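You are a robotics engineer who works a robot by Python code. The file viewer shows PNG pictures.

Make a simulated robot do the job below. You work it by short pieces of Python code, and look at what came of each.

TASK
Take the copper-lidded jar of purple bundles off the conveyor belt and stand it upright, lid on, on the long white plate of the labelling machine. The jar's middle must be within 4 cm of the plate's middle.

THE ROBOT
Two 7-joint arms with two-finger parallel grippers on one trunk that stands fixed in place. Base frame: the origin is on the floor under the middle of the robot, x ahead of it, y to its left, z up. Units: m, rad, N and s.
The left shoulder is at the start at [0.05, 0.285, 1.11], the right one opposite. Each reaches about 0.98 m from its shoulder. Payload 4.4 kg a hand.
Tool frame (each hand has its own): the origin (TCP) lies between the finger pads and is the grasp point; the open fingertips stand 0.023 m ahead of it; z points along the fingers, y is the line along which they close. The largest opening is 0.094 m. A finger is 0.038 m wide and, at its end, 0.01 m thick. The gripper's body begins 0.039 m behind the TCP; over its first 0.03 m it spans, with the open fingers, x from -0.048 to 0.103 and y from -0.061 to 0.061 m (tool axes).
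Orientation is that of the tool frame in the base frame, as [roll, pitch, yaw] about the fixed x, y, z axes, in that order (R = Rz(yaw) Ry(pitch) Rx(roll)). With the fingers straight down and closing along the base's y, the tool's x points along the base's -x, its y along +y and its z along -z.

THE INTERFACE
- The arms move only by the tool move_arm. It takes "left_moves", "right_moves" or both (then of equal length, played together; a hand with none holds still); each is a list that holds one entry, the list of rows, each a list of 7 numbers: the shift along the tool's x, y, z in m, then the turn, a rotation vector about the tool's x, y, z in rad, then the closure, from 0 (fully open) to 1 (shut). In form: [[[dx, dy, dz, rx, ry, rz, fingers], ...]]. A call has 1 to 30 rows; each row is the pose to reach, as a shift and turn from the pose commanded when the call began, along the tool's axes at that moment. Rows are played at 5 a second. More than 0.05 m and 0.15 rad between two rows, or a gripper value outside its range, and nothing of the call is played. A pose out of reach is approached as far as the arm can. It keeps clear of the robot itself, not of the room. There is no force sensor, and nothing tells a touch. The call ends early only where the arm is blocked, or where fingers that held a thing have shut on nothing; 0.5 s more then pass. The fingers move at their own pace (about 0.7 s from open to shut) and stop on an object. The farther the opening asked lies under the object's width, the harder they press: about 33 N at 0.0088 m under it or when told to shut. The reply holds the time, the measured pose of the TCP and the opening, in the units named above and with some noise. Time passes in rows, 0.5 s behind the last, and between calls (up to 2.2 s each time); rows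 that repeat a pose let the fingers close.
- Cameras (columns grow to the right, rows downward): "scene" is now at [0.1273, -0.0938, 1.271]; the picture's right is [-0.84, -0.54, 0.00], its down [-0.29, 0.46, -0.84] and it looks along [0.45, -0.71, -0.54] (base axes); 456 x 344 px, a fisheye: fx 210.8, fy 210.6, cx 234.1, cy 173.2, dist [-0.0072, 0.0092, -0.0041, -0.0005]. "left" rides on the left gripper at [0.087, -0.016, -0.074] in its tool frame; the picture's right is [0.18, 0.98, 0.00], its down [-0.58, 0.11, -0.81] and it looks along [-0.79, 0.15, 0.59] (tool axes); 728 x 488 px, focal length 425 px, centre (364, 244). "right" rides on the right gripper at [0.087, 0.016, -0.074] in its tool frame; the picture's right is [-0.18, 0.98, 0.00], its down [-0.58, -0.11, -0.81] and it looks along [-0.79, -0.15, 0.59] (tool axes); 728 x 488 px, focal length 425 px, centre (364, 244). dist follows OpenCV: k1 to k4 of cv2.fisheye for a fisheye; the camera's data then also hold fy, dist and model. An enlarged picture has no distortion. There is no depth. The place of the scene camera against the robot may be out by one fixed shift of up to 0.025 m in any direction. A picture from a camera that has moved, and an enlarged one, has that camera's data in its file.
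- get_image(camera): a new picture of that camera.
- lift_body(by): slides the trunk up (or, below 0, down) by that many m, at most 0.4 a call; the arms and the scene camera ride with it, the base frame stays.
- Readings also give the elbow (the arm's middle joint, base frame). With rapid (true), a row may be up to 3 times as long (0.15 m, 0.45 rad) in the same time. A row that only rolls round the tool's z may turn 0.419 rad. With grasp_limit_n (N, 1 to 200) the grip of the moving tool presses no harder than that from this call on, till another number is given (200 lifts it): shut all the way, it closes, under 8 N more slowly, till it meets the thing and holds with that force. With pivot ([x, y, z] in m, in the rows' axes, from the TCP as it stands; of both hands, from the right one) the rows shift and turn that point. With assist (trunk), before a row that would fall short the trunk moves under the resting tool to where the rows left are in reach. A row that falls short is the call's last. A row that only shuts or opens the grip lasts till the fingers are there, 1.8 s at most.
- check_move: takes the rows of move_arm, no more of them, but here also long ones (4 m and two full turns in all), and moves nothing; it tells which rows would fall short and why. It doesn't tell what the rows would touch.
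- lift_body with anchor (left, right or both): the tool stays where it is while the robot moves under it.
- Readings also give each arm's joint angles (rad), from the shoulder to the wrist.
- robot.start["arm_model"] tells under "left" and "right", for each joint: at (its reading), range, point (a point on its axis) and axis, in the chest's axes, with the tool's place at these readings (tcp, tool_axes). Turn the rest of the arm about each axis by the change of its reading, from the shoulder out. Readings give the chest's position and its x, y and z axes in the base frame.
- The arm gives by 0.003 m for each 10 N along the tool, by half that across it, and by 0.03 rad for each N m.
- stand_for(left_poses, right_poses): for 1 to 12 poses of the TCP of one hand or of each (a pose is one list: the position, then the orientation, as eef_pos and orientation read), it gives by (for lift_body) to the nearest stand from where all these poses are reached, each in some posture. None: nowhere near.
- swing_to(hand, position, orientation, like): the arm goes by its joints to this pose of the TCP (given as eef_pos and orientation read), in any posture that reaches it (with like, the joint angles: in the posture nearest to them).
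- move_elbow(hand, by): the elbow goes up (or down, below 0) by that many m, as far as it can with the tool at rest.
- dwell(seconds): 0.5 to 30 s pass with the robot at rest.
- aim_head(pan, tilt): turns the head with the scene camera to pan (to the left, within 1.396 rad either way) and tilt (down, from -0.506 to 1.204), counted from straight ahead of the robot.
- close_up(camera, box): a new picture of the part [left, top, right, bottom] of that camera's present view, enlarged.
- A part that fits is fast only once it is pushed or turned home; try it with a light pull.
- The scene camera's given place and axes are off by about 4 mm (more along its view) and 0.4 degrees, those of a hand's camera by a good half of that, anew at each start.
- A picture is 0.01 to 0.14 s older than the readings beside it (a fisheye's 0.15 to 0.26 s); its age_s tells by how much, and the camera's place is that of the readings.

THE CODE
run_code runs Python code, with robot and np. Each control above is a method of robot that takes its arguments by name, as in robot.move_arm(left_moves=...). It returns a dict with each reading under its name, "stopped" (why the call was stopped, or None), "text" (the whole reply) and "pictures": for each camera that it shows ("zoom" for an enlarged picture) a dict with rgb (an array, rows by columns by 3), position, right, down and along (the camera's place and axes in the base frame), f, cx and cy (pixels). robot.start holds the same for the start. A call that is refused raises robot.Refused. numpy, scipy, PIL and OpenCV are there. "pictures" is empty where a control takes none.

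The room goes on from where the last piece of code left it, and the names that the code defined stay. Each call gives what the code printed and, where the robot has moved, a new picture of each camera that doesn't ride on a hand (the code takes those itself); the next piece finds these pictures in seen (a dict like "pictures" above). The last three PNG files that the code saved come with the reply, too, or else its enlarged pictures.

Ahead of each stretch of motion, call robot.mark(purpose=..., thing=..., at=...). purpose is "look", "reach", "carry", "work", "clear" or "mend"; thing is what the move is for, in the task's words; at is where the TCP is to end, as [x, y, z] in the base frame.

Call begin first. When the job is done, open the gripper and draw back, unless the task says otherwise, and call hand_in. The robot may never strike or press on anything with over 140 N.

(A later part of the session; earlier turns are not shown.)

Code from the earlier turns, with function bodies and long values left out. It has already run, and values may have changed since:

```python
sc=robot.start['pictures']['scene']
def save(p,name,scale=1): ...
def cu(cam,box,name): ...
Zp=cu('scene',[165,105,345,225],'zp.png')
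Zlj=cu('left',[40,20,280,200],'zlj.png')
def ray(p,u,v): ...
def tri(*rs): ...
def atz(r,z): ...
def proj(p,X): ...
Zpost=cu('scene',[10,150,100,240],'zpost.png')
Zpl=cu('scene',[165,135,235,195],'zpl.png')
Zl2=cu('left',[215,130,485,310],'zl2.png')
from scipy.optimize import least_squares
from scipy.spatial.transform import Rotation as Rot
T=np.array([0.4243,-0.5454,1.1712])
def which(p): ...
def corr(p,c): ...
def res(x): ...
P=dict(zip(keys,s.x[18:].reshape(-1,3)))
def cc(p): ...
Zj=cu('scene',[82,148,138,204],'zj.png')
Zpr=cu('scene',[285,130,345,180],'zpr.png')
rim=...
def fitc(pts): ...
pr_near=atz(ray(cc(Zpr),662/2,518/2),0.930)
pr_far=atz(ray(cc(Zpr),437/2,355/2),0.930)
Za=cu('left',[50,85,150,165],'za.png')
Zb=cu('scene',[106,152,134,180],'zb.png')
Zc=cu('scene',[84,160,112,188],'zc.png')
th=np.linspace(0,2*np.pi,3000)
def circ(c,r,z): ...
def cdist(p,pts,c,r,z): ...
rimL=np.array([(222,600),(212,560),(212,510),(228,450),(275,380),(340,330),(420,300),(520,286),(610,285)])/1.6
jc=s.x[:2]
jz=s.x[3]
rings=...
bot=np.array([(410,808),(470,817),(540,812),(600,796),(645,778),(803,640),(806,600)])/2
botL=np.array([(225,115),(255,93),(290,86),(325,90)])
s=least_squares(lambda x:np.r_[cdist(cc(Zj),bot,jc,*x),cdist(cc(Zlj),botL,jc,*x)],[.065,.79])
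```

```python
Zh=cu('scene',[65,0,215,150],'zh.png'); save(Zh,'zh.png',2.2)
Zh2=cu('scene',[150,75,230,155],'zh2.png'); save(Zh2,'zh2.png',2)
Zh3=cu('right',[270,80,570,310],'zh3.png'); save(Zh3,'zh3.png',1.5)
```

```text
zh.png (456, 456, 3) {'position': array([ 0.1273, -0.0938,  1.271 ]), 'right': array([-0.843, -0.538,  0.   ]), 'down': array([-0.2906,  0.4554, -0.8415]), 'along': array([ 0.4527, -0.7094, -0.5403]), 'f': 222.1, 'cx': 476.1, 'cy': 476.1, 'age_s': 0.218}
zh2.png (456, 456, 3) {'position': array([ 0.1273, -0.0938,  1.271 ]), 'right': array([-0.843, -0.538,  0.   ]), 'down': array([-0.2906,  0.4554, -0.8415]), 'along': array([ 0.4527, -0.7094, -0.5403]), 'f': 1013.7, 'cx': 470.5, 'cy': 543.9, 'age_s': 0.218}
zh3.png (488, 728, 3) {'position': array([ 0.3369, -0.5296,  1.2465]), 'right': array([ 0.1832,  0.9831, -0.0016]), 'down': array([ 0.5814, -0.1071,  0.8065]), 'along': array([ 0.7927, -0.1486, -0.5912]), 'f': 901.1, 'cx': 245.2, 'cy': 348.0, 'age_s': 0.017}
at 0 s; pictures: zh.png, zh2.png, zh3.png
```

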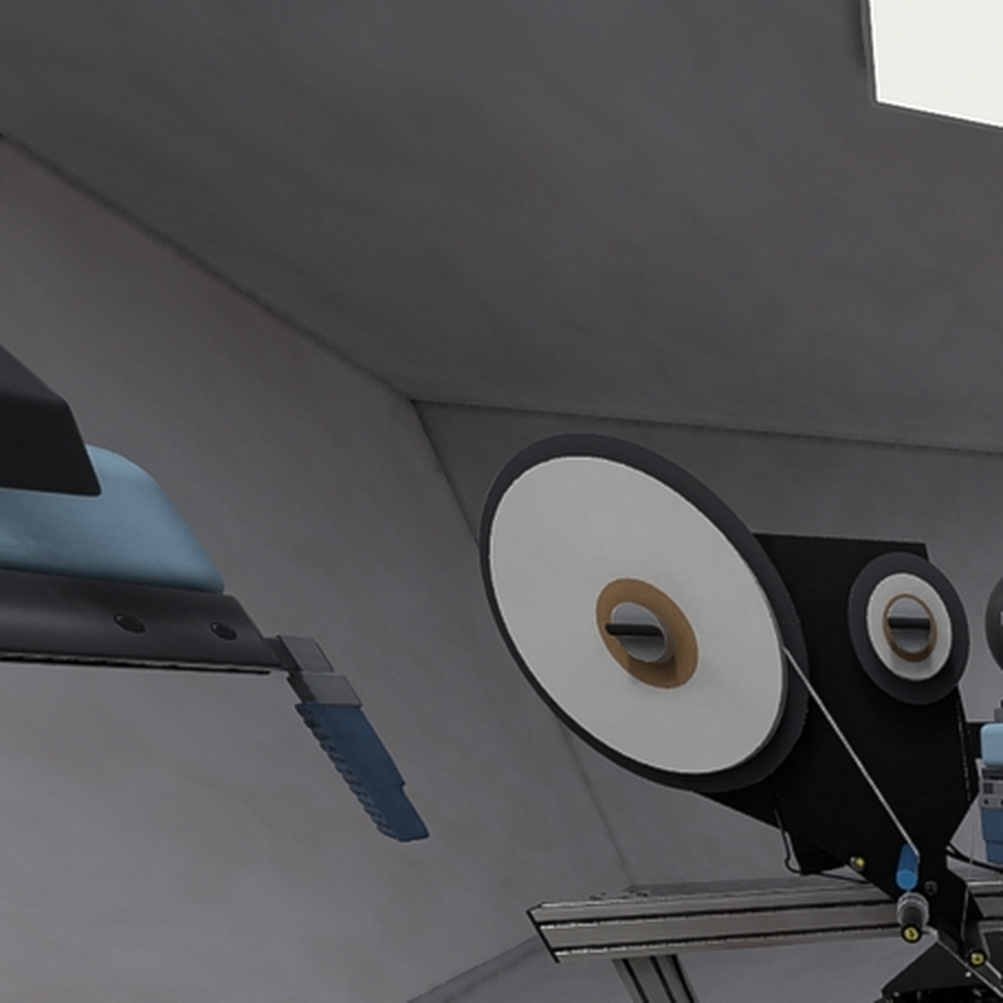

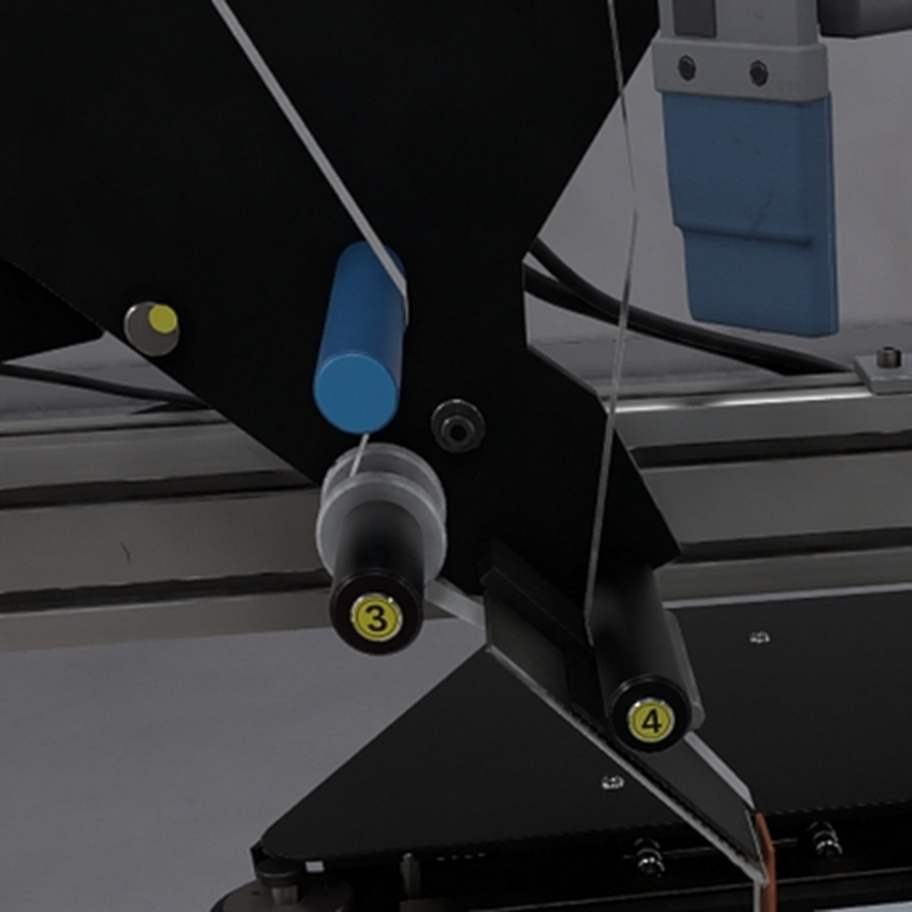

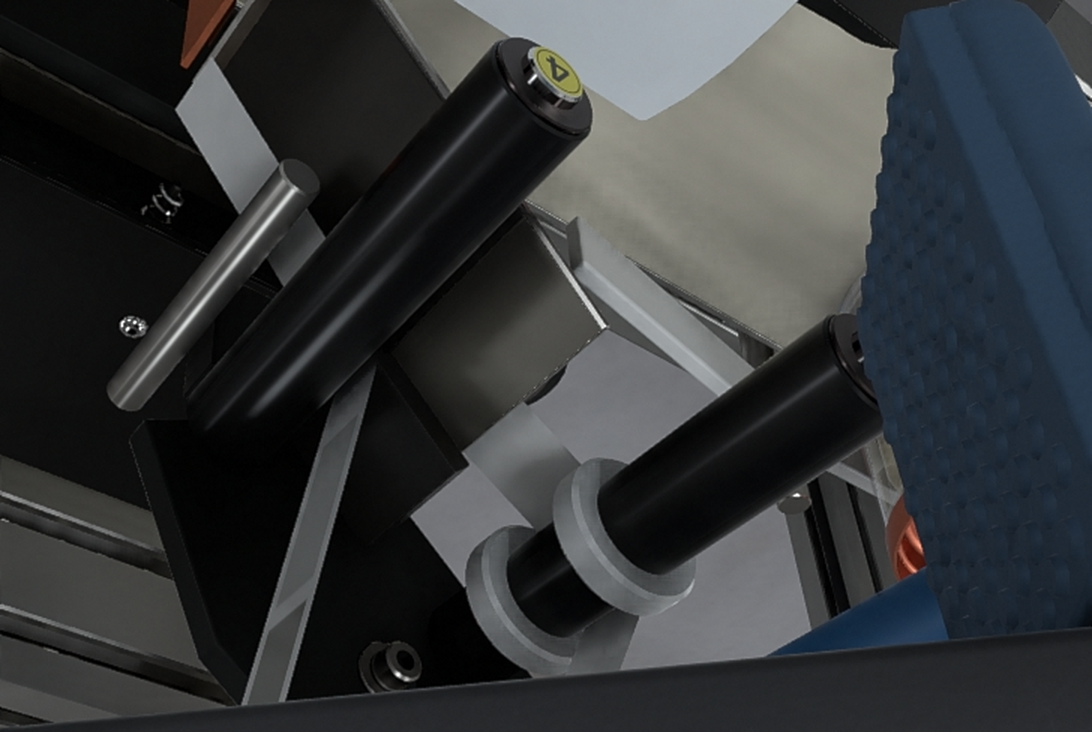

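```python
U=np.array([1,1,0])/2**.5;N=np.array([1,-1,0])/2**.5
def m(X): return np.array([X@U,X@N,X[2]])
def W(u,n,z): return u*U+n*N+np.array([0,0,z])
def atn(r,n):
    o,d=r;return o+d*(n-o@N)/(d@N)
for k,a,b in [('roller3',(377,617),(872,350)),('bolt on back plate',(458,430),(404,661)),('collar1',(381,535),(628,532)),('peel corner',(488,647),(608,327))]:
    X,e=tri(ray(cc(Zh2),a[0]/2,a[1]/2),ray(cc(Zh3),b[0]/1.5,b[1]/1.5));print(k,m(X),e)
print('r4',m(P['4']),'post',m(P['post']),'jar',m(np.r_[jc,jz]))
for k,X in dict(a=P['pl_near'],b=P['pl_far'],c=pr_near,d=pr_far).items(): print(k,m(X))
for n in (0.76,0.80,0.83):
    print(n,[ (k,m(atn(ray(cc(Zh),u/2.2,v/2.2),n))) for k,(u,v) in dict(hub=(634,630),bottom=(700,790),left=(492,610),top=(580,434),small=(908,624)).items()])
print('blue',m(atn(ray(cc(Zh2),356/2,393/2),0.73)))
print('estop',m(tri(ray(cc(Zpost),185/2,643/2),ray(cc(Zl2),590,153))[0]))
print('jar rail',m(atz(ray(cc(Zj),818/2,657/2),0.852)))
print('start R',m(T),'L',m(np.array(robot.start['left_eef_pos'])),'shoulder',m(np.array([.05,-.285,1.11])))
Zq=cu('scene',[225,65,325,165],'zq.png'); save(Zq,'zq.png',2)
Zq2=cu('right',[0,0,330,300],'zq2.png'); save(Zq2,'zq2.png',1.5)
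```

```text
roller3 [0.0557 0.7175 1.0614] [0.0005747926381914913, 0.0005747926381913801]
bolt on back plate [0.0302 0.8415 1.0794] [0.0003639977867858806, 0.00036399778678592956]
collar1 [0.0559 0.7878 1.063 ] [8.160606212263907e-05, 8.160606212237764e-05]
peel corner [0.028  0.7599 1.0352] [4.285792028940728e-05, 4.285792028957497e-05]
r4 [-0.0168  0.7232  1.022 ] post [0.4292 0.6649 1.0041] jar [0.356  0.8137 0.9195]
a [0.0672 0.6635 0.9302]
b [0.0623 0.7669 0.9298]
c [-0.4344  0.6636  0.93  ]
d [-0.4314  0.7635  0.93  ]
0.76 [('hub', array([0.2468, 0.76  , 1.3318])), ('bottom', array([0.239, 0.76 , 1.21 ])), ('left', array([0.3448, 0.76  , 1.3422])), ('top', array([0.2361, 0.76  , 1.4427])), ('small', array([0.017, 0.76 , 1.341]))]
0.8 [('hub', array([0.262 , 0.8   , 1.3368])), ('bottom', array([0.2537, 0.8   , 1.2069])), ('left', array([0.3666, 0.8   , 1.3478])), ('top', array([0.2507, 0.8   , 1.455 ])), ('small', array([0.0172, 0.8   , 1.3465]))]
0.83 [('hub', array([0.2735, 0.83  , 1.3405])), ('bottom', array([0.2648, 0.83  , 1.2046])), ('left', array([0.3829, 0.83  , 1.352 ])), ('top', array([0.2616, 0.83  , 1.4641])), ('small', array([0.0173, 0.83  , 1.3507]))]
blue [0.0529 0.73   1.1192]
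estop [0.6357 0.5306 0.8945]
jar rail [0.248  0.7188 0.852 ]
start R [-0.0856  0.6857  1.1712] L [0.2971 0.4163 1.2422] shoulder [-0.1662  0.2369  1.11  ]
zq.png (456, 456, 3) {'position': array([ 0.1273, -0.0938,  1.271 ]), 'right': array([-0.843, -0.538,  0.   ]), 'down': array([-0.2906,  0.4554, -0.8415]), 'along': array([ 0.4527, -0.7094, -0.5403]), 'f': 799.1, 'cx': 42.4, 'cy': 486.9, 'age_s': 0.218}
zq2.png (488, 728, 3) {'position': array([ 0.3369, -0.5296,  1.2465]), 'right': array([ 0.1832,  0.9831, -0.0016]), 'down': array([ 0.5814, -0.1071,  0.8065]), 'along': array([ 0.7927, -0.1486, -0.5912]), 'f': 690.8, 'cx': 592.1, 'cy': 396.9, 'age_s': 0.017}
at 0 s; pictures: zq.png, zq2.png
```

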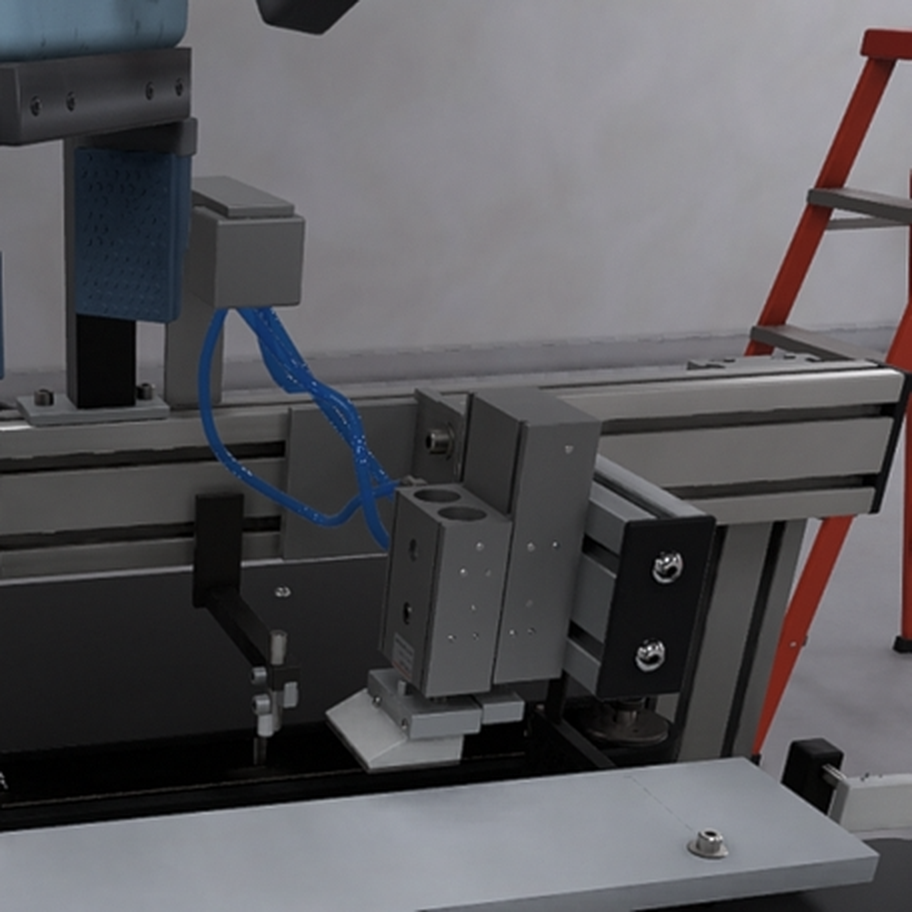

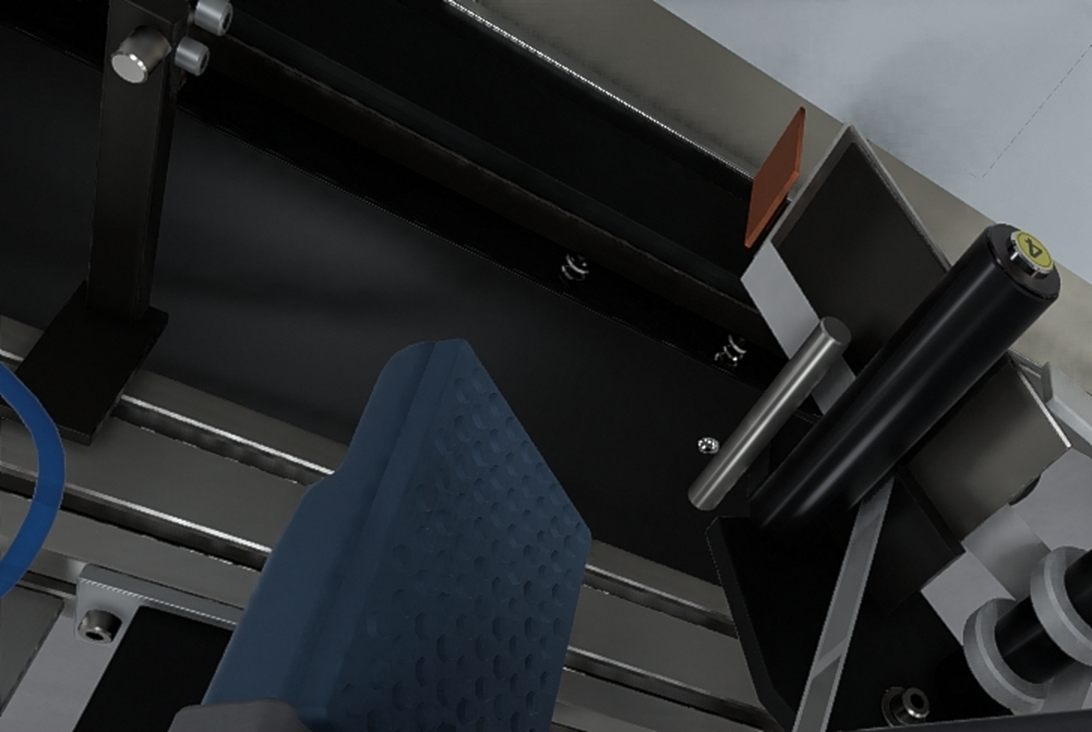

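```python
X,e=tri(ray(cc(Zq),279/2,634/2),ray(cc(Zq2),131/1.5,67/1.5));print('sensor',m(X),e)
for n in(0.76,0.78):
    print([m(atn(ray(cc(Zq),u/2,v/2),n)) for u,v in[(370,768),(440,522),(425,697),(522,425)]])
# black housing corners
for z in (0.88,0.90,0.915):
    print(z,[m(atz(ray(cc(Zp),u,v),z)) for u,v in [(57,381),(205,340),(290,350)]], m(atz(ray(cc(sc),467/3,540/3),z)))
AM=robot.start['arm_model']
def fk(side,q,chest=np.array([0,0,1.11])):
    a=AM[side];R=np.eye(3);t=np.zeros(3);pts=[]
    for i in range(7):
        p=np.array(a['point'][i]);ax=np.array(a['axis'][i]);ax/=np.linalg.norm(ax)
        pts.append(R@p+t+chest)
        Ri=Rot.from_rotvec(ax*(q[i]-a['at'][i])).as_matrix()
        t=R@(p-Ri@p)+t;R=R@Ri
    return R@np.array(a['tcp'])+t+chest,R@np.array(a['tool_axes']).T,np.array(pts)
for sde in('left','right'):
    p,R,pts=fk(sde,robot.start[sde+'_joint angles']);print(p,R,np.array([m(x) for x in pts]))
```

```text
sensor [-0.2196  0.8285  0.9851] [6.438305148638289e-05, 6.438305148633979e-05]
[array([-0.2422,  0.76  ,  0.9462]), array([-0.2621,  0.76  ,  1.0551]), array([-0.2645,  0.76  ,  0.9779]), array([-0.2926,  0.76  ,  1.0921])]
[array([-0.2507,  0.78  ,  0.936 ]), array([-0.2713,  0.78  ,  1.0485]), array([-0.2738,  0.78  ,  0.9687]), array([-0.3028,  0.78  ,  1.0867])]
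0.88 [array([0.0586, 0.5066, 0.88  ]), array([-0.1061,  0.5317,  0.88  ]), array([-0.1931,  0.4964,  0.88  ])] [0.1571 0.7392 0.88  ]
0.9 [array([0.0563, 0.4879, 0.9   ]), array([-0.0997,  0.5116,  0.9   ]), array([-0.1821,  0.4782,  0.9   ])] [0.1495 0.7081 0.9   ]
0.915 [array([0.0546, 0.4738, 0.915 ]), array([-0.0949,  0.4965,  0.915 ]), array([-0.1738,  0.4645,  0.915 ])] [0.1439 0.6848 0.915 ]
[ 0.5038 -0.0849  1.2414] [[-1.      0.0001  0.0012]
 [ 0.0001  1.      0.0004]
 [-0.0012  0.0004 -1.    ]] [[ 0.1834 -0.1127  1.11  ]
 [ 0.2369 -0.1662  1.11  ]
 [ 0.3242 -0.083   1.1464]
 [ 0.5136  0.1232  1.2384]
 [ 0.4549  0.2244  1.2942]
 [ 0.296   0.4162  1.4034]
 [ 0.2961  0.4163  1.3484]]
[ 0.424  -0.5457  1.1711] [[-1.      0.0006 -0.0024]
 [ 0.0006  1.      0.0001]
 [ 0.0024  0.0001 -1.    ]] [[-0.1127  0.1834  1.11  ]
 [-0.1662  0.2369  1.11  ]
 [-0.2531  0.3195  1.1486]
 [-0.4416  0.5245  1.245 ]
 [-0.3334  0.5873  1.2785]
 [-0.0858  0.686   1.3331]
 [-0.0859  0.6859  1.2781]]
at 0 s; pictures: none, as the robot has not moved
```

```python
from scipy.interpolate import CubicSpline,PchipInterpolator
Rdown=np.diag([-1.,1,-1])
def Ry_(yaw_deg,tilt_deg=0): return Rot.from_euler('z',yaw_deg,degrees=True).as_matrix()@Rdown@Rot.from_euler('x',tilt_deg,degrees=True).as_matrix()
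cmd=np.r_[m(T),0,0,0.0]  # u,n,z,yaw,tilt,closure
def plan(wps,nrows):
    A=np.array([cmd]+[np.array(w,float) for w in wps])
    d=np.r_[0,np.cumsum(np.linalg.norm(np.diff(A[:,:3],axis=0),axis=1)+1e-5)]
    f=PchipInterpolator(d,A)
    t=np.linspace(0,1,nrows+1)[1:]; s=0.35*t+0.65*(0.5-0.5*np.cos(np.pi*t))
    return f(s*d[-1])
def rows(path):
    p0=W(*cmd[:3]);R0_=Ry_(*cmd[3:5]);out=[]
    for w in path:
        out.append([float(x) for x in np.r_[R0_.T@(W(*w[:3])-p0),Rot.from_matrix(R0_.T@Ry_(*w[3:5])).as_rotvec(),np.clip(w[5],0,1)]])
    return [out]
def go(path,**kw):
    global cmd,last
    last=robot.move_arm(right_moves=rows(path),**kw);cmd=np.array(path[-1],float)
    print(last['text']);print('TCP m',m(np.array(last['right_eef_pos'])),'cmd',cmd,'elbow m',m(np.array(last['right_elbow'])))
    return last
def ik(q,p,R):
    q=np.array(q,float)
    for _ in range(20):
        p0,R0_,_p=fk('right',q);e=np.r_[p-p0,Rot.from_matrix(R@R0_.T).as_rotvec()]
        if np.linalg.norm(e)<1e-5:break
        J=np.zeros((6,7))
        for i in range(7):
            dq=q.copy();dq[i]+=1e-5;p1,R1,_p=fk('right',dq);J[:,i]=np.r_[p1-p0,Rot.from_matrix(R1@R0_.T).as_rotvec()]/1e-5
        q+=np.linalg.pinv(J)@e
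    return q
path=plan([(-0.03,0.615,1.15,8,0,.1),(0.08,0.595,1.10,22,0,.25),(0.20,0.635,1.05,36,0,.4),(0.29,0.705,1.015,45,0,.5),(0.356,0.749,0.985,45,0,.5)],20)
q=robot.start['right_joint angles']
for w in path:
    q=ik(q,W(*w[:3]),Ry_(*w[3:5]));print(w[:4],m(fk('right',q)[2][3]),q.round(2))
r=robot.check_move(right_moves=rows(path));print(r)
```

```text
[-0.0798  0.6736  1.1692  0.9098] [-0.4415  0.5241  1.2461] [ 0.08  1.89  0.27  1.94  2.   -1.76  0.42]
[-0.071   0.6576  1.1661  2.2153] [-0.4402  0.5237  1.2493] [ 0.07  1.89  0.28  1.98  2.01 -1.75  0.44]
[-0.059   0.6396  1.1616  3.9566] [-0.4365  0.5236  1.2566] [ 0.05  1.91  0.3   2.03  2.03 -1.72  0.46]
[-0.0433  0.623   1.1554  6.1713] [-0.4285  0.5244  1.2691] [ 0.01  1.94  0.33  2.06  2.06 -1.67  0.47]
[-0.0234  0.6126  1.1472  8.9029] [-0.414   0.5272  1.2863] [-0.06  1.99  0.37  2.08  2.08 -1.6   0.46]
[ 0.0028  0.6049  1.1355 12.3506] [-0.3911  0.5329  1.3065] [-0.16  2.05  0.42  2.09  2.1  -1.52  0.43]
[ 0.0345  0.5987  1.1208 16.3792] [-0.3595  0.5412  1.3264] [-0.27  2.13  0.47  2.08  2.11 -1.44  0.4 ]
[ 0.0686  0.5953  1.1051 20.6048] [-0.3224  0.5509  1.3419] [-0.38  2.2   0.52  2.06  2.12 -1.36  0.36]
[ 0.1022  0.597   1.0905 24.6895] [-0.2844  0.5606  1.3508] [-0.48  2.28  0.57  2.02  2.13 -1.3   0.3 ]
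[ 0.1365  0.6065  1.076  28.7947] [-0.2455  0.5707  1.353 ] [-0.58  2.35  0.62  1.95  2.13 -1.25  0.23]
[ 0.1701  0.6206  1.0621 32.698 ] [-0.2081  0.58    1.3494] [-0.68  2.41  0.65  1.86  2.13 -1.23  0.15]
[ 0.2014  0.6357  1.0494 36.1531] [-0.1741  0.5875  1.342 ] [-0.76  2.46  0.68  1.77  2.14 -1.21  0.07]
[ 0.2293  0.654   1.0386 39.6504] [-0.1445  0.5937  1.3313] [-0.84  2.51  0.71  1.66  2.15 -1.21 -0.02]
[ 0.2544  0.6754  1.0292 42.817 ] [-0.1177  0.5989  1.3183] [-0.91  2.55  0.74  1.55  2.16 -1.22 -0.12]
[ 0.2775  0.6954  1.0202 44.6988] [-0.0922  0.6021  1.3048] [-0.97  2.6   0.76  1.44  2.17 -1.23 -0.2 ]
[ 0.2988  0.7113  1.0112 45.    ] [-0.0681  0.6031  1.2919] [-1.03  2.64  0.77  1.34  2.18 -1.24 -0.24]
[ 0.3178  0.7243  1.0029 45.    ] [-0.0464  0.6028  1.2791] [-1.08  2.68  0.79  1.25  2.19 -1.25 -0.28]
[ 0.3338  0.7349  0.9955 45.    ] [-0.0276  0.6015  1.267 ] [-1.12  2.72  0.8   1.16  2.2  -1.26 -0.31]
[ 0.3466  0.7431  0.9895 45.    ] [-0.0124  0.5998  1.2564] [-1.15  2.75  0.81  1.09  2.21 -1.28 -0.34]
[ 0.356  0.749  0.985 45.   ] [-0.001   0.5981  1.248 ] [-1.18  2.77  0.81  1.04  2.22 -1.29 -0.36]
{'stopped': None, 'text': 'right hand would fall short: row 17, 18, 19, 20 (row 17: joint 1, 2 at its end (1 is at the shoulder); short by 0.02 m and 0.0 rad; another posture of the arm reaches the last pose; with assist the robot looks for a place from which the rows are in reach)', 'right hand would fall short': 'row 17, 18, 19, 20 (row 17: joint 1, 2 at its end (1 is at the shoulder); short by 0.02 m and 0.0 rad; another posture of the arm reaches the last pose; with assist the robot looks for a place from which the rows are in reach)', 'pictures': {}}
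at 0 s; pictures: scene
```

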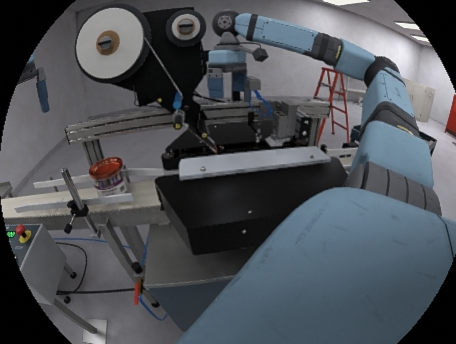

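```python
rng=np.array(AM['right']['range']);q0=np.array(robot.start['right_joint angles'])
def seg(a,b,r,n=8): return [np.r_[W(*(np.array(a)+(np.array(b)-np.array(a))*t)),r] for t in np.linspace(0,1,n)]
OB={'r4':seg((-.017,.733,1.022),(-.017,.84,1.022),.012),'r3':seg((.056,.728,1.061),(.056,.84,1.061),.014),'blue':seg((.053,.73,1.12),(.053,.84,1.12),.013),
'post':seg((.429,.665,.8),(.429,.665,.995),.013,14),'hubS':seg((.017,.745,1.343),(.017,.84,1.343),.028),'hubB':seg((.255,.745,1.335),(.26,.84,1.335),.028),
'reel':[np.r_[W(.262+r*np.cos(a),.805,1.337+r*np.sin(a)),.018] for a in np.linspace(0,6.28,30) for r in(.06,.115)],
'reelS':[np.r_[W(.017+.05*np.cos(a),.805,1.346+.05*np.sin(a)),.018] for a in np.linspace(0,6.28,14)],
'press':seg((-.285,.785,.96),(-.285,.785,1.04),.025)+seg((-.32,.785,.96),(-.32,.785,1.075),.025)+seg((-.365,.76,.98),(-.365,.76,1.04),.025),
'plate':[np.r_[W(u,n,.915),.015] for u in np.linspace(-.43,.06,20) for n in(.675,.715,.755)],
'hous':[np.r_[W(u,n,.885),.02] for u in np.linspace(-.45,.1,15) for n in(.5,.54,.58,.62)],
'lefthand':seg((.297,.416,1.27),(.297,.416,1.41),.065)+seg((.223,.366,1.316),(.223,.366,1.316),.03,1)}
OB={k:np.array(v) for k,v in OB.items()}
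def body(q,h=1.11):
    p,R,pts=fk('right',q,np.array([0,0,h]));B={}
    B['upper']=[np.r_[pts[1]+(pts[3]-pts[1])*t,.06] for t in np.linspace(0,1,10)]
    B['fore']=[np.r_[pts[3]+(pts[5]-pts[3])*t,.045] for t in np.linspace(0,1,16)]
    B['wrist']=[np.r_[pts[5],.058]]
    B['hand']=[np.r_[p+R@np.array(x[:3]),x[3]] for x in[(0,0,-.11,.045),(0,.03,-.07,.04),(0,-.03,-.07,.04),(0,.035,-.03,.025),(0,-.035,-.03,.025),(0,.035,.005,.02),(0,-.035,.005,.02),(.093,.016,-.08,.025)]]
    return {k:np.array(v) for k,v in B.items()}
def clear(q,h=1.11):
    best=[]
    for a,A in body(q,h).items():
        for b,Bo in OB.items():
            d=(np.linalg.norm(A[:,None,:3]-Bo[None,:,:3],axis=2)-A[:,None,3]-Bo[None,:,3]).min();best.append((round(float(d),3),a,b))
    return sorted(best)[:2]
def ikz(w,ez,seed,h=1.11):
    p=W(*w[:3]);R=Ry_(*w[3:5])
    def f(q):
        p0,R0_,pts=fk('right',q,np.array([0,0,h]));return np.r_[p-p0,.3*Rot.from_matrix(R@R0_.T).as_rotvec(),.05*(pts[3][2]-ez)]
    s=least_squares(f,seed,bounds=(rng[:,0]+.02,rng[:,1]-.02));return s.x,np.linalg.norm(s.fun[:6])
for w,seed in [((.356,.749,.9225,45,0),[1.8,.4,-2,1.1,2,-1.3,-.3]),((.18,.55,1.09,20,0),[1.8,.8,-2,1.8,2,-1.3,.3]),((-.119,.714,1.065,-45,0),[1,1.3,-1,1.8,1.8,-1.7,1]),((-.184,.649,1.065,45,0),[1,1.3,-1,1.8,1.8,-1.7,0])]:
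    print(w)
    for ez in(1.05,1.1,1.15,1.2,1.25):
        q,e=ikz(w,ez,seed);print(' ',q.round(2),round(e,4),m(fk('right',q)[2][3]),clear(q))
print(clear(q0))
qt,_=ikz((.30,.69,1.03,45,0),1.24,[1.8,.4,-2,1.1,2,-1.3,-.3]);print(qt)
for t in np.linspace(0,1,11):
    q=q0+(qt-q0)*t;p,R,pts=fk('right',q);print(m(p),R[:,2].round(2),m(pts[3]),clear(q))
```

```text
(0.356, 0.749, 0.9225, 45, 0)
  [ 1.4   0.48 -1.28  1.04  1.33 -1.67 -0.26] 0.0 [-0.0243  0.6281  1.05  ] [(0.012, 'fore', 'r3'), (0.037, 'upper', 'r4')]
  [ 1.55  0.5  -1.59  1.04  1.57 -1.53 -0.24] 0.0 [-0.0272  0.6336  1.1   ] [(0.015, 'fore', 'blue'), (0.016, 'fore', 'r3')]
  [ 1.69  0.47 -1.9   1.04  1.8  -1.39 -0.26] 0.0 [-0.0206  0.6293  1.15  ] [(0.017, 'fore', 'blue'), (0.038, 'hand', 'post')]
  [ 1.83  0.41 -2.22  1.04  2.08 -1.25 -0.31] 0.0 [-0.0029  0.6138  1.2   ] [(0.038, 'hand', 'post'), (0.044, 'fore', 'blue')]
  [ 1.95  0.29 -2.55  1.04  2.4  -1.12 -0.43] 0.0 [0.0272 0.5853 1.2443] [(0.038, 'hand', 'post'), (0.072, 'wrist', 'post')]
(0.18, 0.55, 1.09, 20, 0)
  [ 1.46  0.83 -1.07  1.97  1.67 -1.99  0.79] 0.0001 [-0.1697  0.6568  1.0882] [(0.056, 'wrist', 'lefthand'), (0.069, 'fore', 'lefthand')]
  [ 1.51  0.85 -1.12  1.97  1.69 -1.95  0.78] 0.0 [-0.1747  0.6572  1.1   ] [(0.056, 'wrist', 'lefthand'), (0.069, 'fore', 'lefthand')]
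  [ 1.7   0.89 -1.37  1.97  1.77 -1.82  0.76] 0.0 [-0.1929  0.6546  1.15  ] [(0.056, 'wrist', 'lefthand'), (0.069, 'fore', 'lefthand')]
  [ 1.91  0.9  -1.62  1.97  1.85 -1.69  0.73] 0.0 [-0.2054  0.6457  1.2   ] [(0.056, 'wrist', 'lefthand'), (0.069, 'fore', 'lefthand')]
  [ 2.11  0.88 -1.87  1.97  1.93 -1.56  0.69] 0.0 [-0.2123  0.6307  1.25  ] [(0.056, 'wrist', 'lefthand'), (0.069, 'fore', 'lefthand')]
(-0.119, 0.714, 1.065, -45, 0)
  [ 2.89  1.63 -2.55  1.95  1.64 -1.91  1.15] 0.0002 [-0.4545  0.5423  1.0908] [(0.047, 'hand', 'r4'), (0.084, 'wrist', 'reelS')]
  [ 2.61  1.62 -2.28  1.95  1.66 -1.89  1.15] 0.0 [-0.4569  0.5405  1.1   ] [(0.047, 'hand', 'r4'), (0.083, 'wrist', 'reelS')]
  [ 0.61  1.67 -0.38  1.95  1.74 -1.76  1.13] 0.0 [-0.4659  0.5291  1.15  ] [(0.047, 'hand', 'r4'), (0.083, 'wrist', 'reelS')]
  [ 0.37  1.8  -0.24  1.95  1.82 -1.63  1.1 ] 0.0 [-0.4667  0.5169  1.2   ] [(0.047, 'hand', 'r4'), (0.083, 'wrist', 'reelS')]
  [ 0.27  1.92 -0.23  1.95  1.9  -1.5   1.06] 0.0 [-0.4593  0.5039  1.25  ] [(0.047, 'hand', 'r4'), (0.083, 'wrist', 'reelS')]
(-0.184, 0.649, 1.065, 45, 0)
  [ 2.13  1.82 -1.7   2.14  1.68 -1.99 -0.43] 0.0001 [-0.5072  0.4784  1.0631] [(0.099, 'hand', 'press'), (0.108, 'upper', 'hous')]
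  [ 1.73  1.82 -1.38  2.14  1.73 -1.89 -0.45] 0.0 [-0.5177  0.4675  1.1   ] [(0.099, 'hand', 'press'), (0.111, 'hand', 'plate')]
  [ 1.29  1.87 -1.03  2.14  1.79 -1.75 -0.47] 0.0 [-0.5247  0.453   1.15  ] [(0.099, 'hand', 'press'), (0.111, 'hand', 'plate')]
  [ 0.98  1.95 -0.82  2.14  1.85 -1.62 -0.51] 0.0 [-0.5239  0.4388  1.2   ] [(0.099, 'hand', 'press'), (0.111, 'hand', 'plate')]
  [ 0.77  2.04 -0.7   2.14  1.92 -1.5  -0.55] 0.0 [-0.5152  0.425   1.25  ] [(0.099, 'hand', 'press'), (0.111, 'hand', 'plate')]
[(0.033, 'wrist', 'hubS'), (0.046, 'fore', 'hubS')]
[ 1.9706  0.6113 -2.0185  1.391   1.9308 -1.433  -0.1044]
[-0.0861  0.6856  1.1711] [-0.  0. -1.] [-0.4416  0.5245  1.245 ] [(0.033, 'wrist', 'hubS'), (0.046, 'fore', 'hubS')]
[-0.1065  0.7124  1.1286] [ 0.02  0.16 -0.99] [-0.459   0.5277  1.1904] [(0.054, 'wrist', 'reelS'), (0.067, 'fore', 'reelS')]
[-0.1007  0.731   1.0803] [ 0.03  0.3  -0.95] [-0.4568  0.5396  1.137 ] [(0.059, 'hand', 'r4'), (0.072, 'wrist', 'reelS')]
[-0.069   0.7412  1.0345] [ 0.02  0.41 -0.91] [-0.4359  0.5589  1.0913] [(0.008, 'hand', 'r4'), (0.064, 'fore', 'press')]
[-0.0162  0.7422  0.998 ] [-0.01  0.49 -0.87] [-0.399   0.5833  1.0589] [(-0.015, 'hand', 'r4'), (0.027, 'hand', 'r3')]
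[0.0493 0.7341 0.9746] [-0.05  0.53 -0.85] [-0.3501  0.6092  1.0441] [(-0.033, 'hand', 'r3'), (-0.021, 'hand', 'r4')]
[0.1182 0.7188 0.9643] [-0.1   0.51 -0.85] [-0.2939  0.6328  1.049 ] [(-0.046, 'wrist', 'blue'), (-0.036, 'fore', 'blue')]
[0.1822 0.7005 0.9653] [-0.13  0.45 -0.88] [-0.2356  0.65    1.0737] [(-0.035, 'fore', 'blue'), (-0.018, 'fore', 'r3')]
[0.2355 0.6855 0.9757] [-0.13  0.34 -0.93] [-0.18    0.6571  1.1165] [(-0.034, 'fore', 'blue'), (0.006, 'fore', 'r3')]
[0.2752 0.6806 0.9959] [-0.09  0.19 -0.98] [-0.1314  0.6511  1.1735] [(0.009, 'fore', 'blue'), (0.039, 'wrist', 'reel')]
[0.3  0.69 1.03] [-0. -0. -1.] [-0.0931  0.63    1.24  ] [(0.044, 'wrist', 'reel'), (0.057, 'fore', 'reel')]
at 0 s; pictures: none, as the robot has not moved
```

```python
def sim(q,path,h,show=3):
    worst=(9,)
    for i,w in enumerate(path):
        q=ik(q,W(*w[:3])-[0,0,h-1.11],Ry_(*w[3:5]));c=clear(q,h);worst=min(worst,c[0])
        if show and (i%show==0 or i==len(path)-1): print('  ',w[:4].round(3),m(fk('right',q,np.array([0,0,h]))[2][3]).round(3),q.round(2),c)
    return q,worst
LH=OB['lefthand'].copy()
for by in (0.15,0.22):
  for dn in (0,0.08):
    h=1.11+by;OB['lefthand']=LH+[0,0,by,0];q=q0.copy()
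    for b in np.linspace(0,by,12): q=ik(q,T-[0,0,b],Ry_(0))
    ez=fk('right',q,np.array([0,0,h]))[2][3][2]
    if dn: q,_=ikz(cmd,h-dn,q,h)
    print('by',by,dn,q.round(2),ez)
    q,wst=sim(q,np.r_[path,[[.356,.749,.9225,45,0,.5]]],h,4);print(wst)
```

```text
by 0.15 0 [ 0.16  1.41  0.14  2.05  1.56 -1.92  0.47] 1.197886595561299
   [-0.08   0.674  1.169  0.91 ] [-0.437  0.552  1.198] [ 0.17  1.41  0.12  2.08  1.57 -1.91  0.5 ] [(0.035, 'wrist', 'hubS'), (0.048, 'fore', 'hubS')]
   [-0.023  0.613  1.147  8.903] [-0.392  0.576  1.156] [ 0.51  1.27 -0.23  2.21  1.53 -1.97  0.59] [(0.056, 'wrist', 'hubS'), (0.069, 'fore', 'hubS')]
   [ 0.102  0.597  1.09  24.69 ] [-0.256  0.603  1.074] [ 0.75  0.9  -0.56  2.08  1.27 -2.05  0.42] [(0.066, 'hand', 'blue'), (0.073, 'hand', 'r3')]
   [ 0.229  0.654  1.039 39.65 ] [-0.145  0.609  1.065] [ 0.92  0.66 -0.76  1.68  1.07 -1.94  0.02] [(0.041, 'fore', 'blue'), (0.063, 'fore', 'r3')]
   [ 0.318  0.724  1.003 45.   ] [-0.055  0.603  1.085] [ 1.06  0.48 -0.86  1.23  0.98 -1.8  -0.27] [(0.028, 'wrist', 'reel'), (0.03, 'fore', 'blue')]
   [ 0.356  0.749  0.922 45.   ] [-0.007  0.581  1.077] [ 1.07  0.35 -0.91  0.92  0.92 -1.62 -0.39] [(0.038, 'hand', 'post'), (0.05, 'fore', 'r3')]
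(0.026, 'fore', 'blue')
by 0.15 0.08 [ 0.2   1.36  0.14  2.05  1.53 -1.97  0.47] 1.197886595561299
   [-0.08   0.674  1.169  0.91 ] [-0.43   0.554  1.179] [ 0.21  1.36  0.12  2.08  1.54 -1.96  0.49] [(0.035, 'wrist', 'hubS'), (0.048, 'fore', 'hubS')]
   [-0.023  0.613  1.147  8.903] [-0.387  0.576  1.146] [ 0.49  1.24 -0.2   2.21  1.51 -1.99  0.58] [(0.056, 'wrist', 'hubS'), (0.069, 'fore', 'hubS')]
   [ 0.102  0.597  1.09  24.69 ] [-0.254  0.601  1.07 ] [ 0.74  0.89 -0.54  2.08  1.26 -2.06  0.42] [(0.066, 'hand', 'blue'), (0.073, 'hand', 'r3')]
   [ 0.229  0.654  1.039 39.65 ] [-0.144  0.607  1.062] [ 0.91  0.66 -0.75  1.68  1.07 -1.95  0.01] [(0.041, 'fore', 'blue'), (0.063, 'fore', 'r3')]
   [ 0.318  0.724  1.003 45.   ] [-0.055  0.602  1.083] [ 1.05  0.48 -0.85  1.23  0.97 -1.8  -0.28] [(0.028, 'wrist', 'reel'), (0.031, 'fore', 'blue')]
   [ 0.356  0.749  0.922 45.   ] [-0.007  0.58   1.076] [ 1.06  0.35 -0.9   0.92  0.91 -1.62 -0.4 ] [(0.038, 'hand', 'post'), (0.051, 'fore', 'r3')]
(0.027, 'fore', 'blue')
by 0.22 0 [ 0.02  1.26  0.2   2.06  1.39 -1.91  0.43] 1.2047313022299255
   [-0.08   0.674  1.169  0.91 ] [-0.433  0.536  1.203] [ 0.02  1.25  0.19  2.09  1.39 -1.91  0.45] [(0.035, 'wrist', 'hubS'), (0.048, 'fore', 'hubS')]
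   [-0.023  0.613  1.147  8.903] [-0.399  0.555  1.183] [ 0.26  1.19 -0.13  2.22  1.36 -1.9   0.53] [(0.056, 'wrist', 'hubS'), (0.069, 'fore', 'hubS')]
   [ 0.102  0.597  1.09  24.69 ] [-0.27   0.577  1.106] [ 0.58  0.87 -0.53  2.06  1.11 -1.97  0.35] [(0.066, 'hand', 'blue'), (0.073, 'hand', 'r3')]
   [ 0.229  0.654  1.039 39.65 ] [-0.152  0.587  1.097] [ 0.79  0.63 -0.74  1.64  0.96 -1.86 -0.04] [(0.054, 'fore', 'blue'), (0.077, 'wrist', 'reel')]
   [ 0.318  0.724  1.003 45.   ] [-0.055  0.584  1.12 ] [ 0.96  0.44 -0.83  1.17  0.89 -1.71 -0.32] [(0.028, 'wrist', 'reel'), (0.041, 'fore', 'reel')]
   [ 0.356  0.749  0.922 45.   ] [0.005 0.559 1.121] [ 1.    0.29 -0.87  0.8   0.84 -1.51 -0.46] [(0.038, 'hand', 'post'), (0.07, 'fore', 'blue')]
(0.028, 'wrist', 'reel')
by 0.22 0.08 [-0.08  1.37  0.22  2.06  1.46 -1.79  0.45] 1.2047313022299255
   [-0.08   0.674  1.169  0.91 ] [-0.448  0.539  1.251] [-0.07  1.37  0.2   2.09  1.46 -1.78  0.47] [(0.035, 'wrist', 'hubS'), (0.048, 'fore', 'hubS')]
   [-0.023  0.613  1.147  8.903] [-0.411  0.561  1.221] [ 0.32  1.29 -0.24  2.22  1.41 -1.8   0.55] [(0.056, 'wrist', 'hubS'), (0.069, 'fore', 'hubS')]
   [ 0.102  0.597  1.09  24.69 ] [-0.275  0.584  1.119] [ 0.61  0.9  -0.58  2.06  1.14 -1.93  0.37] [(0.066, 'hand', 'blue'), (0.073, 'hand', 'r3')]
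   [ 0.229  0.654  1.039 39.65 ] [-0.155  0.592  1.105] [ 0.81  0.65 -0.77  1.64  0.99 -1.84 -0.02] [(0.053, 'fore', 'blue'), (0.077, 'wrist', 'reel')]
   [ 0.318  0.724  1.003 45.   ] [-0.057  0.588  1.126] [ 0.98  0.45 -0.86  1.17  0.92 -1.7  -0.31] [(0.028, 'wrist', 'reel'), (0.041, 'fore', 'blue')]
   [ 0.356  0.749  0.922 45.   ] [0.004 0.562 1.125] [ 1.01  0.3  -0.9   0.8   0.87 -1.5  -0.45] [(0.038, 'hand', 'post'), (0.068, 'fore', 'blue')]
(0.028, 'wrist', 'reel')
at 0 s; pictures: none, as the robot has not moved
```

```python
JAR='copper-lidded jar of purple bundles'
robot.mark(purpose='reach',thing=JAR,at=[float(x) for x in W(.356,.749,.9225)])
last=robot.lift_body(by=0.22,anchor='right');print(last['text'])
h=last['chest position'][2];OB['lefthand']=LH+[0,0,h-1.11,0]
print(m(np.array(last['right_eef_pos'])),cmd)
path=plan([(-0.03,0.615,1.14,8,0,.1),(0.08,0.595,1.085,22,0,.25),(0.20,0.64,1.035,36,0,.4),(0.29,0.715,1.0,45,0,.5),(0.350,0.749,0.975,45,0,.5)],20)
print(sim(last['right_joint angles'],path,h,2))
print(robot.check_move(right_moves=rows(path))['text'])
```

```text
time_s: 5.9
left_eef_pos: [0.5037, -0.0859, 1.4607]
left_orientation: [3.141, -0.001, -3.139]
left_gripper_width: 0.094
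left_joint angles: [1.864, 0.023, -1.197, 1.393, -1.326, 1.983, -1.663]
left_elbow: [0.447, 0.2779, 1.4596]
right_eef_pos: [0.4246, -0.5455, 1.1706]
right_orientation: [3.142, 0.001, -3.141]
right_gripper_width: 0.094
right_joint angles: [-0.017, 1.304, 0.208, 2.063, 1.417, -1.859, 0.44]
right_elbow: [0.0677, -0.6911, 1.2235]
trunk travel left (down, up): [-0.409, 0.154]
chest position: [0.0006, -0.0013, 1.3295]
chest axes: [[1.0, 0.0, 0.0001], [0.0, 1.0, 0.0], [-0.0001, 0.0, 1.0]]
head pan, tilt: [-1.004, 0.571]
[-0.0855  0.686   1.1706] [-0.0856  0.6857  1.1712  0.      0.      0.    ]
   [-0.08   0.674  1.168  0.872] [-0.44   0.537  1.221] [-0.01  1.3   0.19  2.09  1.42 -1.85  0.46] [(0.035, 'wrist', 'hubS'), (0.048, 'fore', 'hubS')]
   [-0.06   0.641  1.156  3.803] [-0.435  0.541  1.219] [ 0.04  1.3   0.09  2.17  1.41 -1.83  0.51] [(0.046, 'wrist', 'hubS'), (0.059, 'fore', 'hubS')]
   [-0.026  0.613  1.138  8.566] [-0.409  0.554  1.198] [ 0.24  1.24 -0.16  2.21  1.36 -1.84  0.53] [(0.059, 'wrist', 'hubS'), (0.072, 'fore', 'hubS')]
   [ 0.03   0.599  1.109 15.812] [-0.349  0.567  1.144] [ 0.43  1.06 -0.37  2.18  1.23 -1.91  0.47] [(0.071, 'hand', 'blue'), (0.077, 'wrist', 'hubS')]
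   [ 0.097  0.596  1.078 24.033] [-0.281  0.575  1.107] [ 0.55  0.89 -0.54  2.07  1.11 -1.93  0.36] [(0.061, 'hand', 'blue'), (0.07, 'hand', 'r3')]
   [ 0.164  0.621  1.049 32.001] [-0.217  0.581  1.093] [ 0.67  0.76 -0.66  1.87  1.02 -1.9   0.17] [(0.076, 'fore', 'blue'), (0.078, 'hand', 'blue')]
   [ 0.223  0.656  1.026 38.79 ] [-0.16   0.585  1.094] [ 0.77  0.65 -0.74  1.64  0.96 -1.84 -0.03] [(0.05, 'fore', 'blue'), (0.076, 'fore', 'r3')]
   [ 0.269  0.699  1.008 44.238] [-0.11   0.588  1.106] [ 0.87  0.55 -0.8   1.39  0.93 -1.76 -0.23] [(0.035, 'fore', 'blue'), (0.042, 'wrist', 'reel')]
   [ 0.31   0.727  0.992 45.   ] [-0.063  0.584  1.117] [ 0.95  0.46 -0.83  1.17  0.89 -1.7  -0.33] [(0.031, 'wrist', 'reel'), (0.037, 'fore', 'blue')]
   [ 0.34   0.744  0.979 45.   ] [-0.024  0.577  1.128] [ 1.    0.38 -0.85  0.99  0.87 -1.64 -0.39] [(0.039, 'wrist', 'reel'), (0.049, 'fore', 'blue')]
   [ 0.35   0.749  0.975 45.   ] [-0.01   0.574  1.133] [ 1.02  0.35 -0.86  0.92  0.87 -1.61 -0.41] [(0.042, 'wrist', 'reel'), (0.054, 'fore', 'reel')]
(array([ 1.0238,  0.3458, -0.8574,  0.9224,  0.8664, -1.6143, -0.4143]), (0.031, 'wrist', 'reel'))
every row is in reach
at 6 s; pictures: scene
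```

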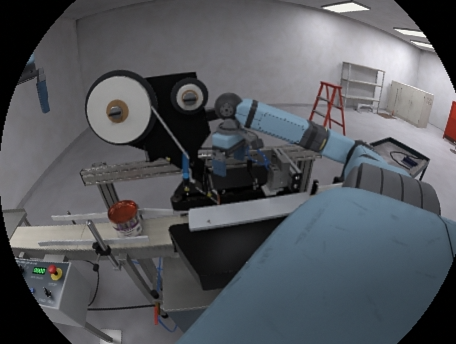

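```python
def which(p):
    x=p['position']
    return 0 if x[0]<0.2 and x[1]>-0.2 else (1 if abs(x[0]-0.416)<5e-3 and abs(x[1]+.102)<.01 else 2)
Zh4=cu('scene',[80,60,220,160],'zh4.png'); save(Zh4,'zh4.png',2.2)
L1=robot.get_image(camera='left')['pictures']['left']; save(L1,'left.png')
Zj2=cu('scene',[100,192,152,244],'zj2.png'); save(Zj2,'zj2.png',2)
```

```text
zh4.png (456, 456, 3) {'position': array([ 0.1273, -0.0937,  1.4909]), 'right': array([-0.843, -0.538,  0.   ]), 'down': array([-0.2906,  0.4554, -0.8416]), 'along': array([ 0.4527, -0.7094, -0.5402]), 'f': 471.0, 'cx': 487.5, 'cy': 421.9, 'age_s': 0.208}
zj2.png (456, 456, 3) {'position': array([ 0.1273, -0.0937,  1.4909]), 'right': array([-0.843, -0.538,  0.   ]), 'down': array([-0.2906,  0.4554, -0.8416]), 'along': array([ 0.4527, -0.7094, -0.5402]), 'f': 1249.9, 'cx': 971.1, 'cy': -87.6, 'age_s': 0.208}
at 6 s; pictures: zh4.png, left.png, zj2.png
```

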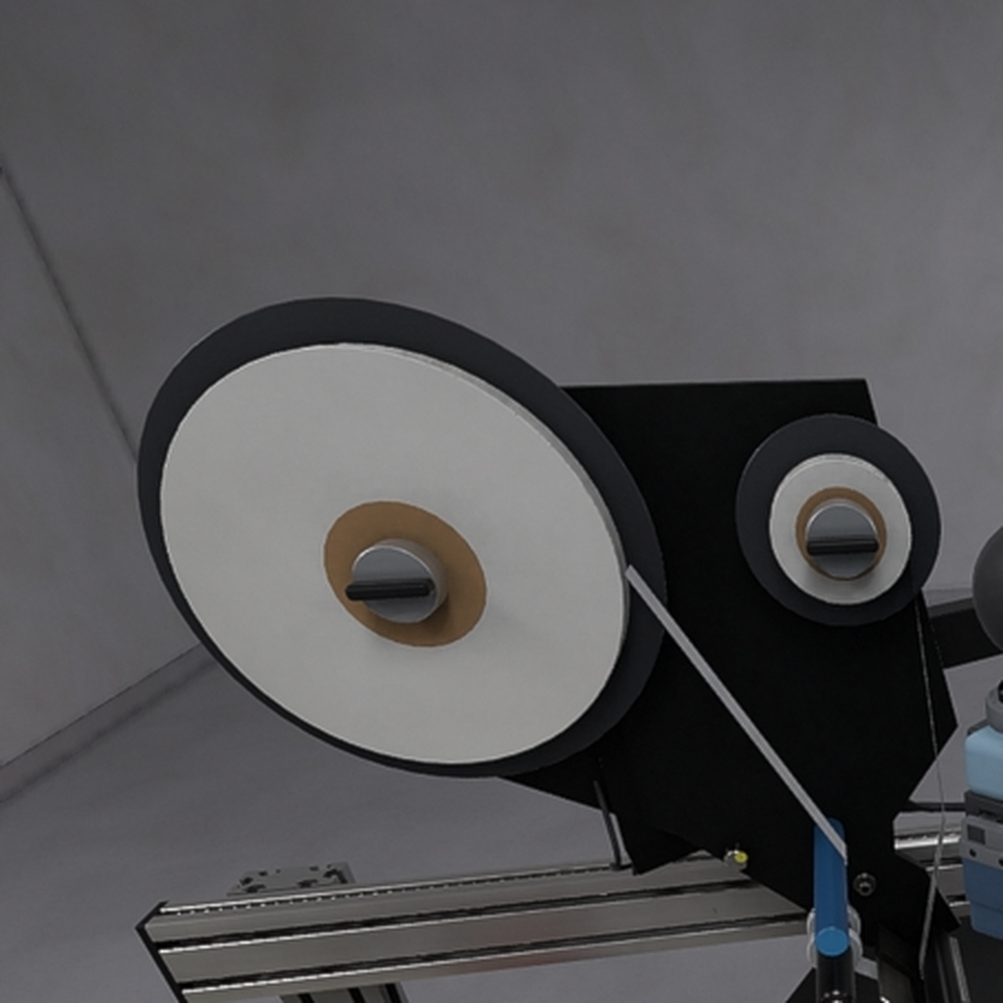

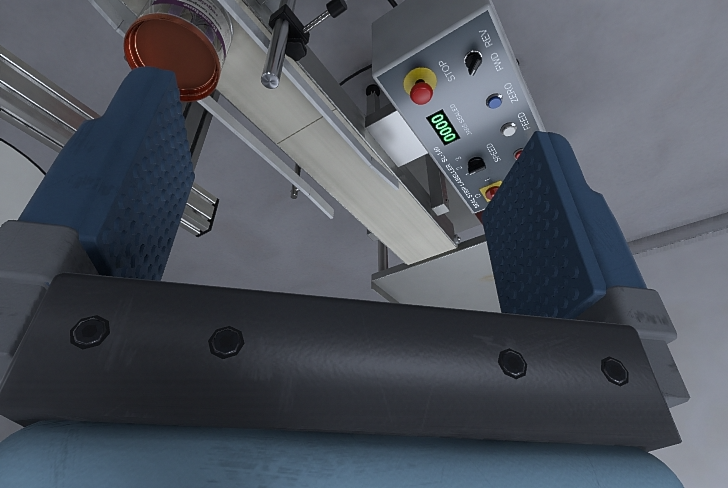

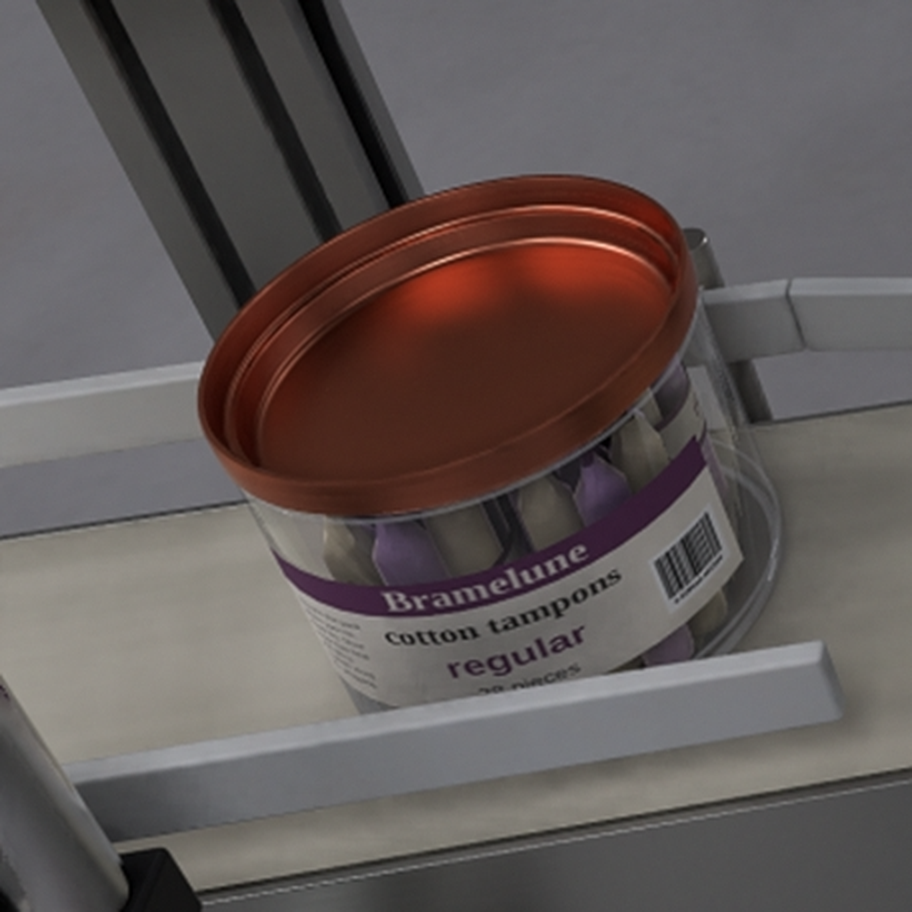

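```python
for k,a,b in [('hubB',(633,630),(388,591)),('core',(646,632),(405,573)),('hubS',(908,624),(841,548)),('plate corner',(926,544),(864,379))]:
    X,e=tri(ray(cc(Zh),a[0]/2.2,a[1]/2.2),ray(cc(Zh4),b[0]/2.2,b[1]/2.2));print(k,m(X),e)
X,e=tri(ray(cc(Zh2),356/2,393/2),ray(cc(Zh4),832/2.2,940/2.2));print('blue',m(X),e)
X,e=tri(ray(cc(Zj),818/2,657/2),ray(cc(Zj2),822/2,643/2));print('rail',m(X),e)
print('disc',[m(atn(ray(cc(Zh4),u/2.2,v/2.2),.825)) for u,v in[(470,777),(138,470),(665,600)]])
print('roll',[m(atn(ray(cc(Zh4),u/2.2,v/2.2),.80)) for u,v in[(470,763),(161,490),(625,600)]])
rim2=np.array([(199,405),(210,355),(260,293),(330,240),(420,199),(500,179),(570,175),(630,189),(675,222),(684,265),(660,325),(600,385),(520,437),(420,475),(330,486),(260,476),(215,447)])/2
s=least_squares(lambda x:np.r_[cdist(cc(Zj),rim,x[:2],x[2],x[3]),cdist(cc(Zj2),rim2,x[:2],x[2],x[3]),cdist(cc(Za),rimL,x[:2],x[2],x[3])/3],[.823,-.322,.068,.92]);print(s.x,m(s.x[[0,1,3]]),s.fun.std())
```

```text
hubB [0.2508 0.767  1.3327] [0.000534647650361682, 0.0005346476503617066]
core [0.2509 0.7952 1.335 ] [0.00011589079729703933, 0.00011589079729698778]
hubS [0.017  0.7663 1.3419] [3.8042193696484056e-05, 3.8042193696588614e-05]
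plate corner [-0.0092  0.8573  1.417 ] [0.0010559739883088141, 0.0010559739883087126]
blue [0.0512 0.7035 1.1255] [3.328902515888926e-05, 3.328902515896755e-05]
rail [0.2513 0.7267 0.8463] [8.346427650743086e-05, 8.34642765075485e-05]
disc [array([0.2651, 0.825 , 1.2022]), array([0.3702, 0.825 , 1.3871]), array([0.125 , 0.825 , 1.3045])]
roll [array([0.2531, 0.8   , 1.2214]), array([0.3509, 0.8   , 1.3808]), array([0.1427, 0.8   , 1.3123])]
[ 0.8316 -0.3251  0.0693  0.9179] [0.3582 0.818  0.9179] 2.12843850690744
at 6 s; pictures: none, as the robot has not moved
```

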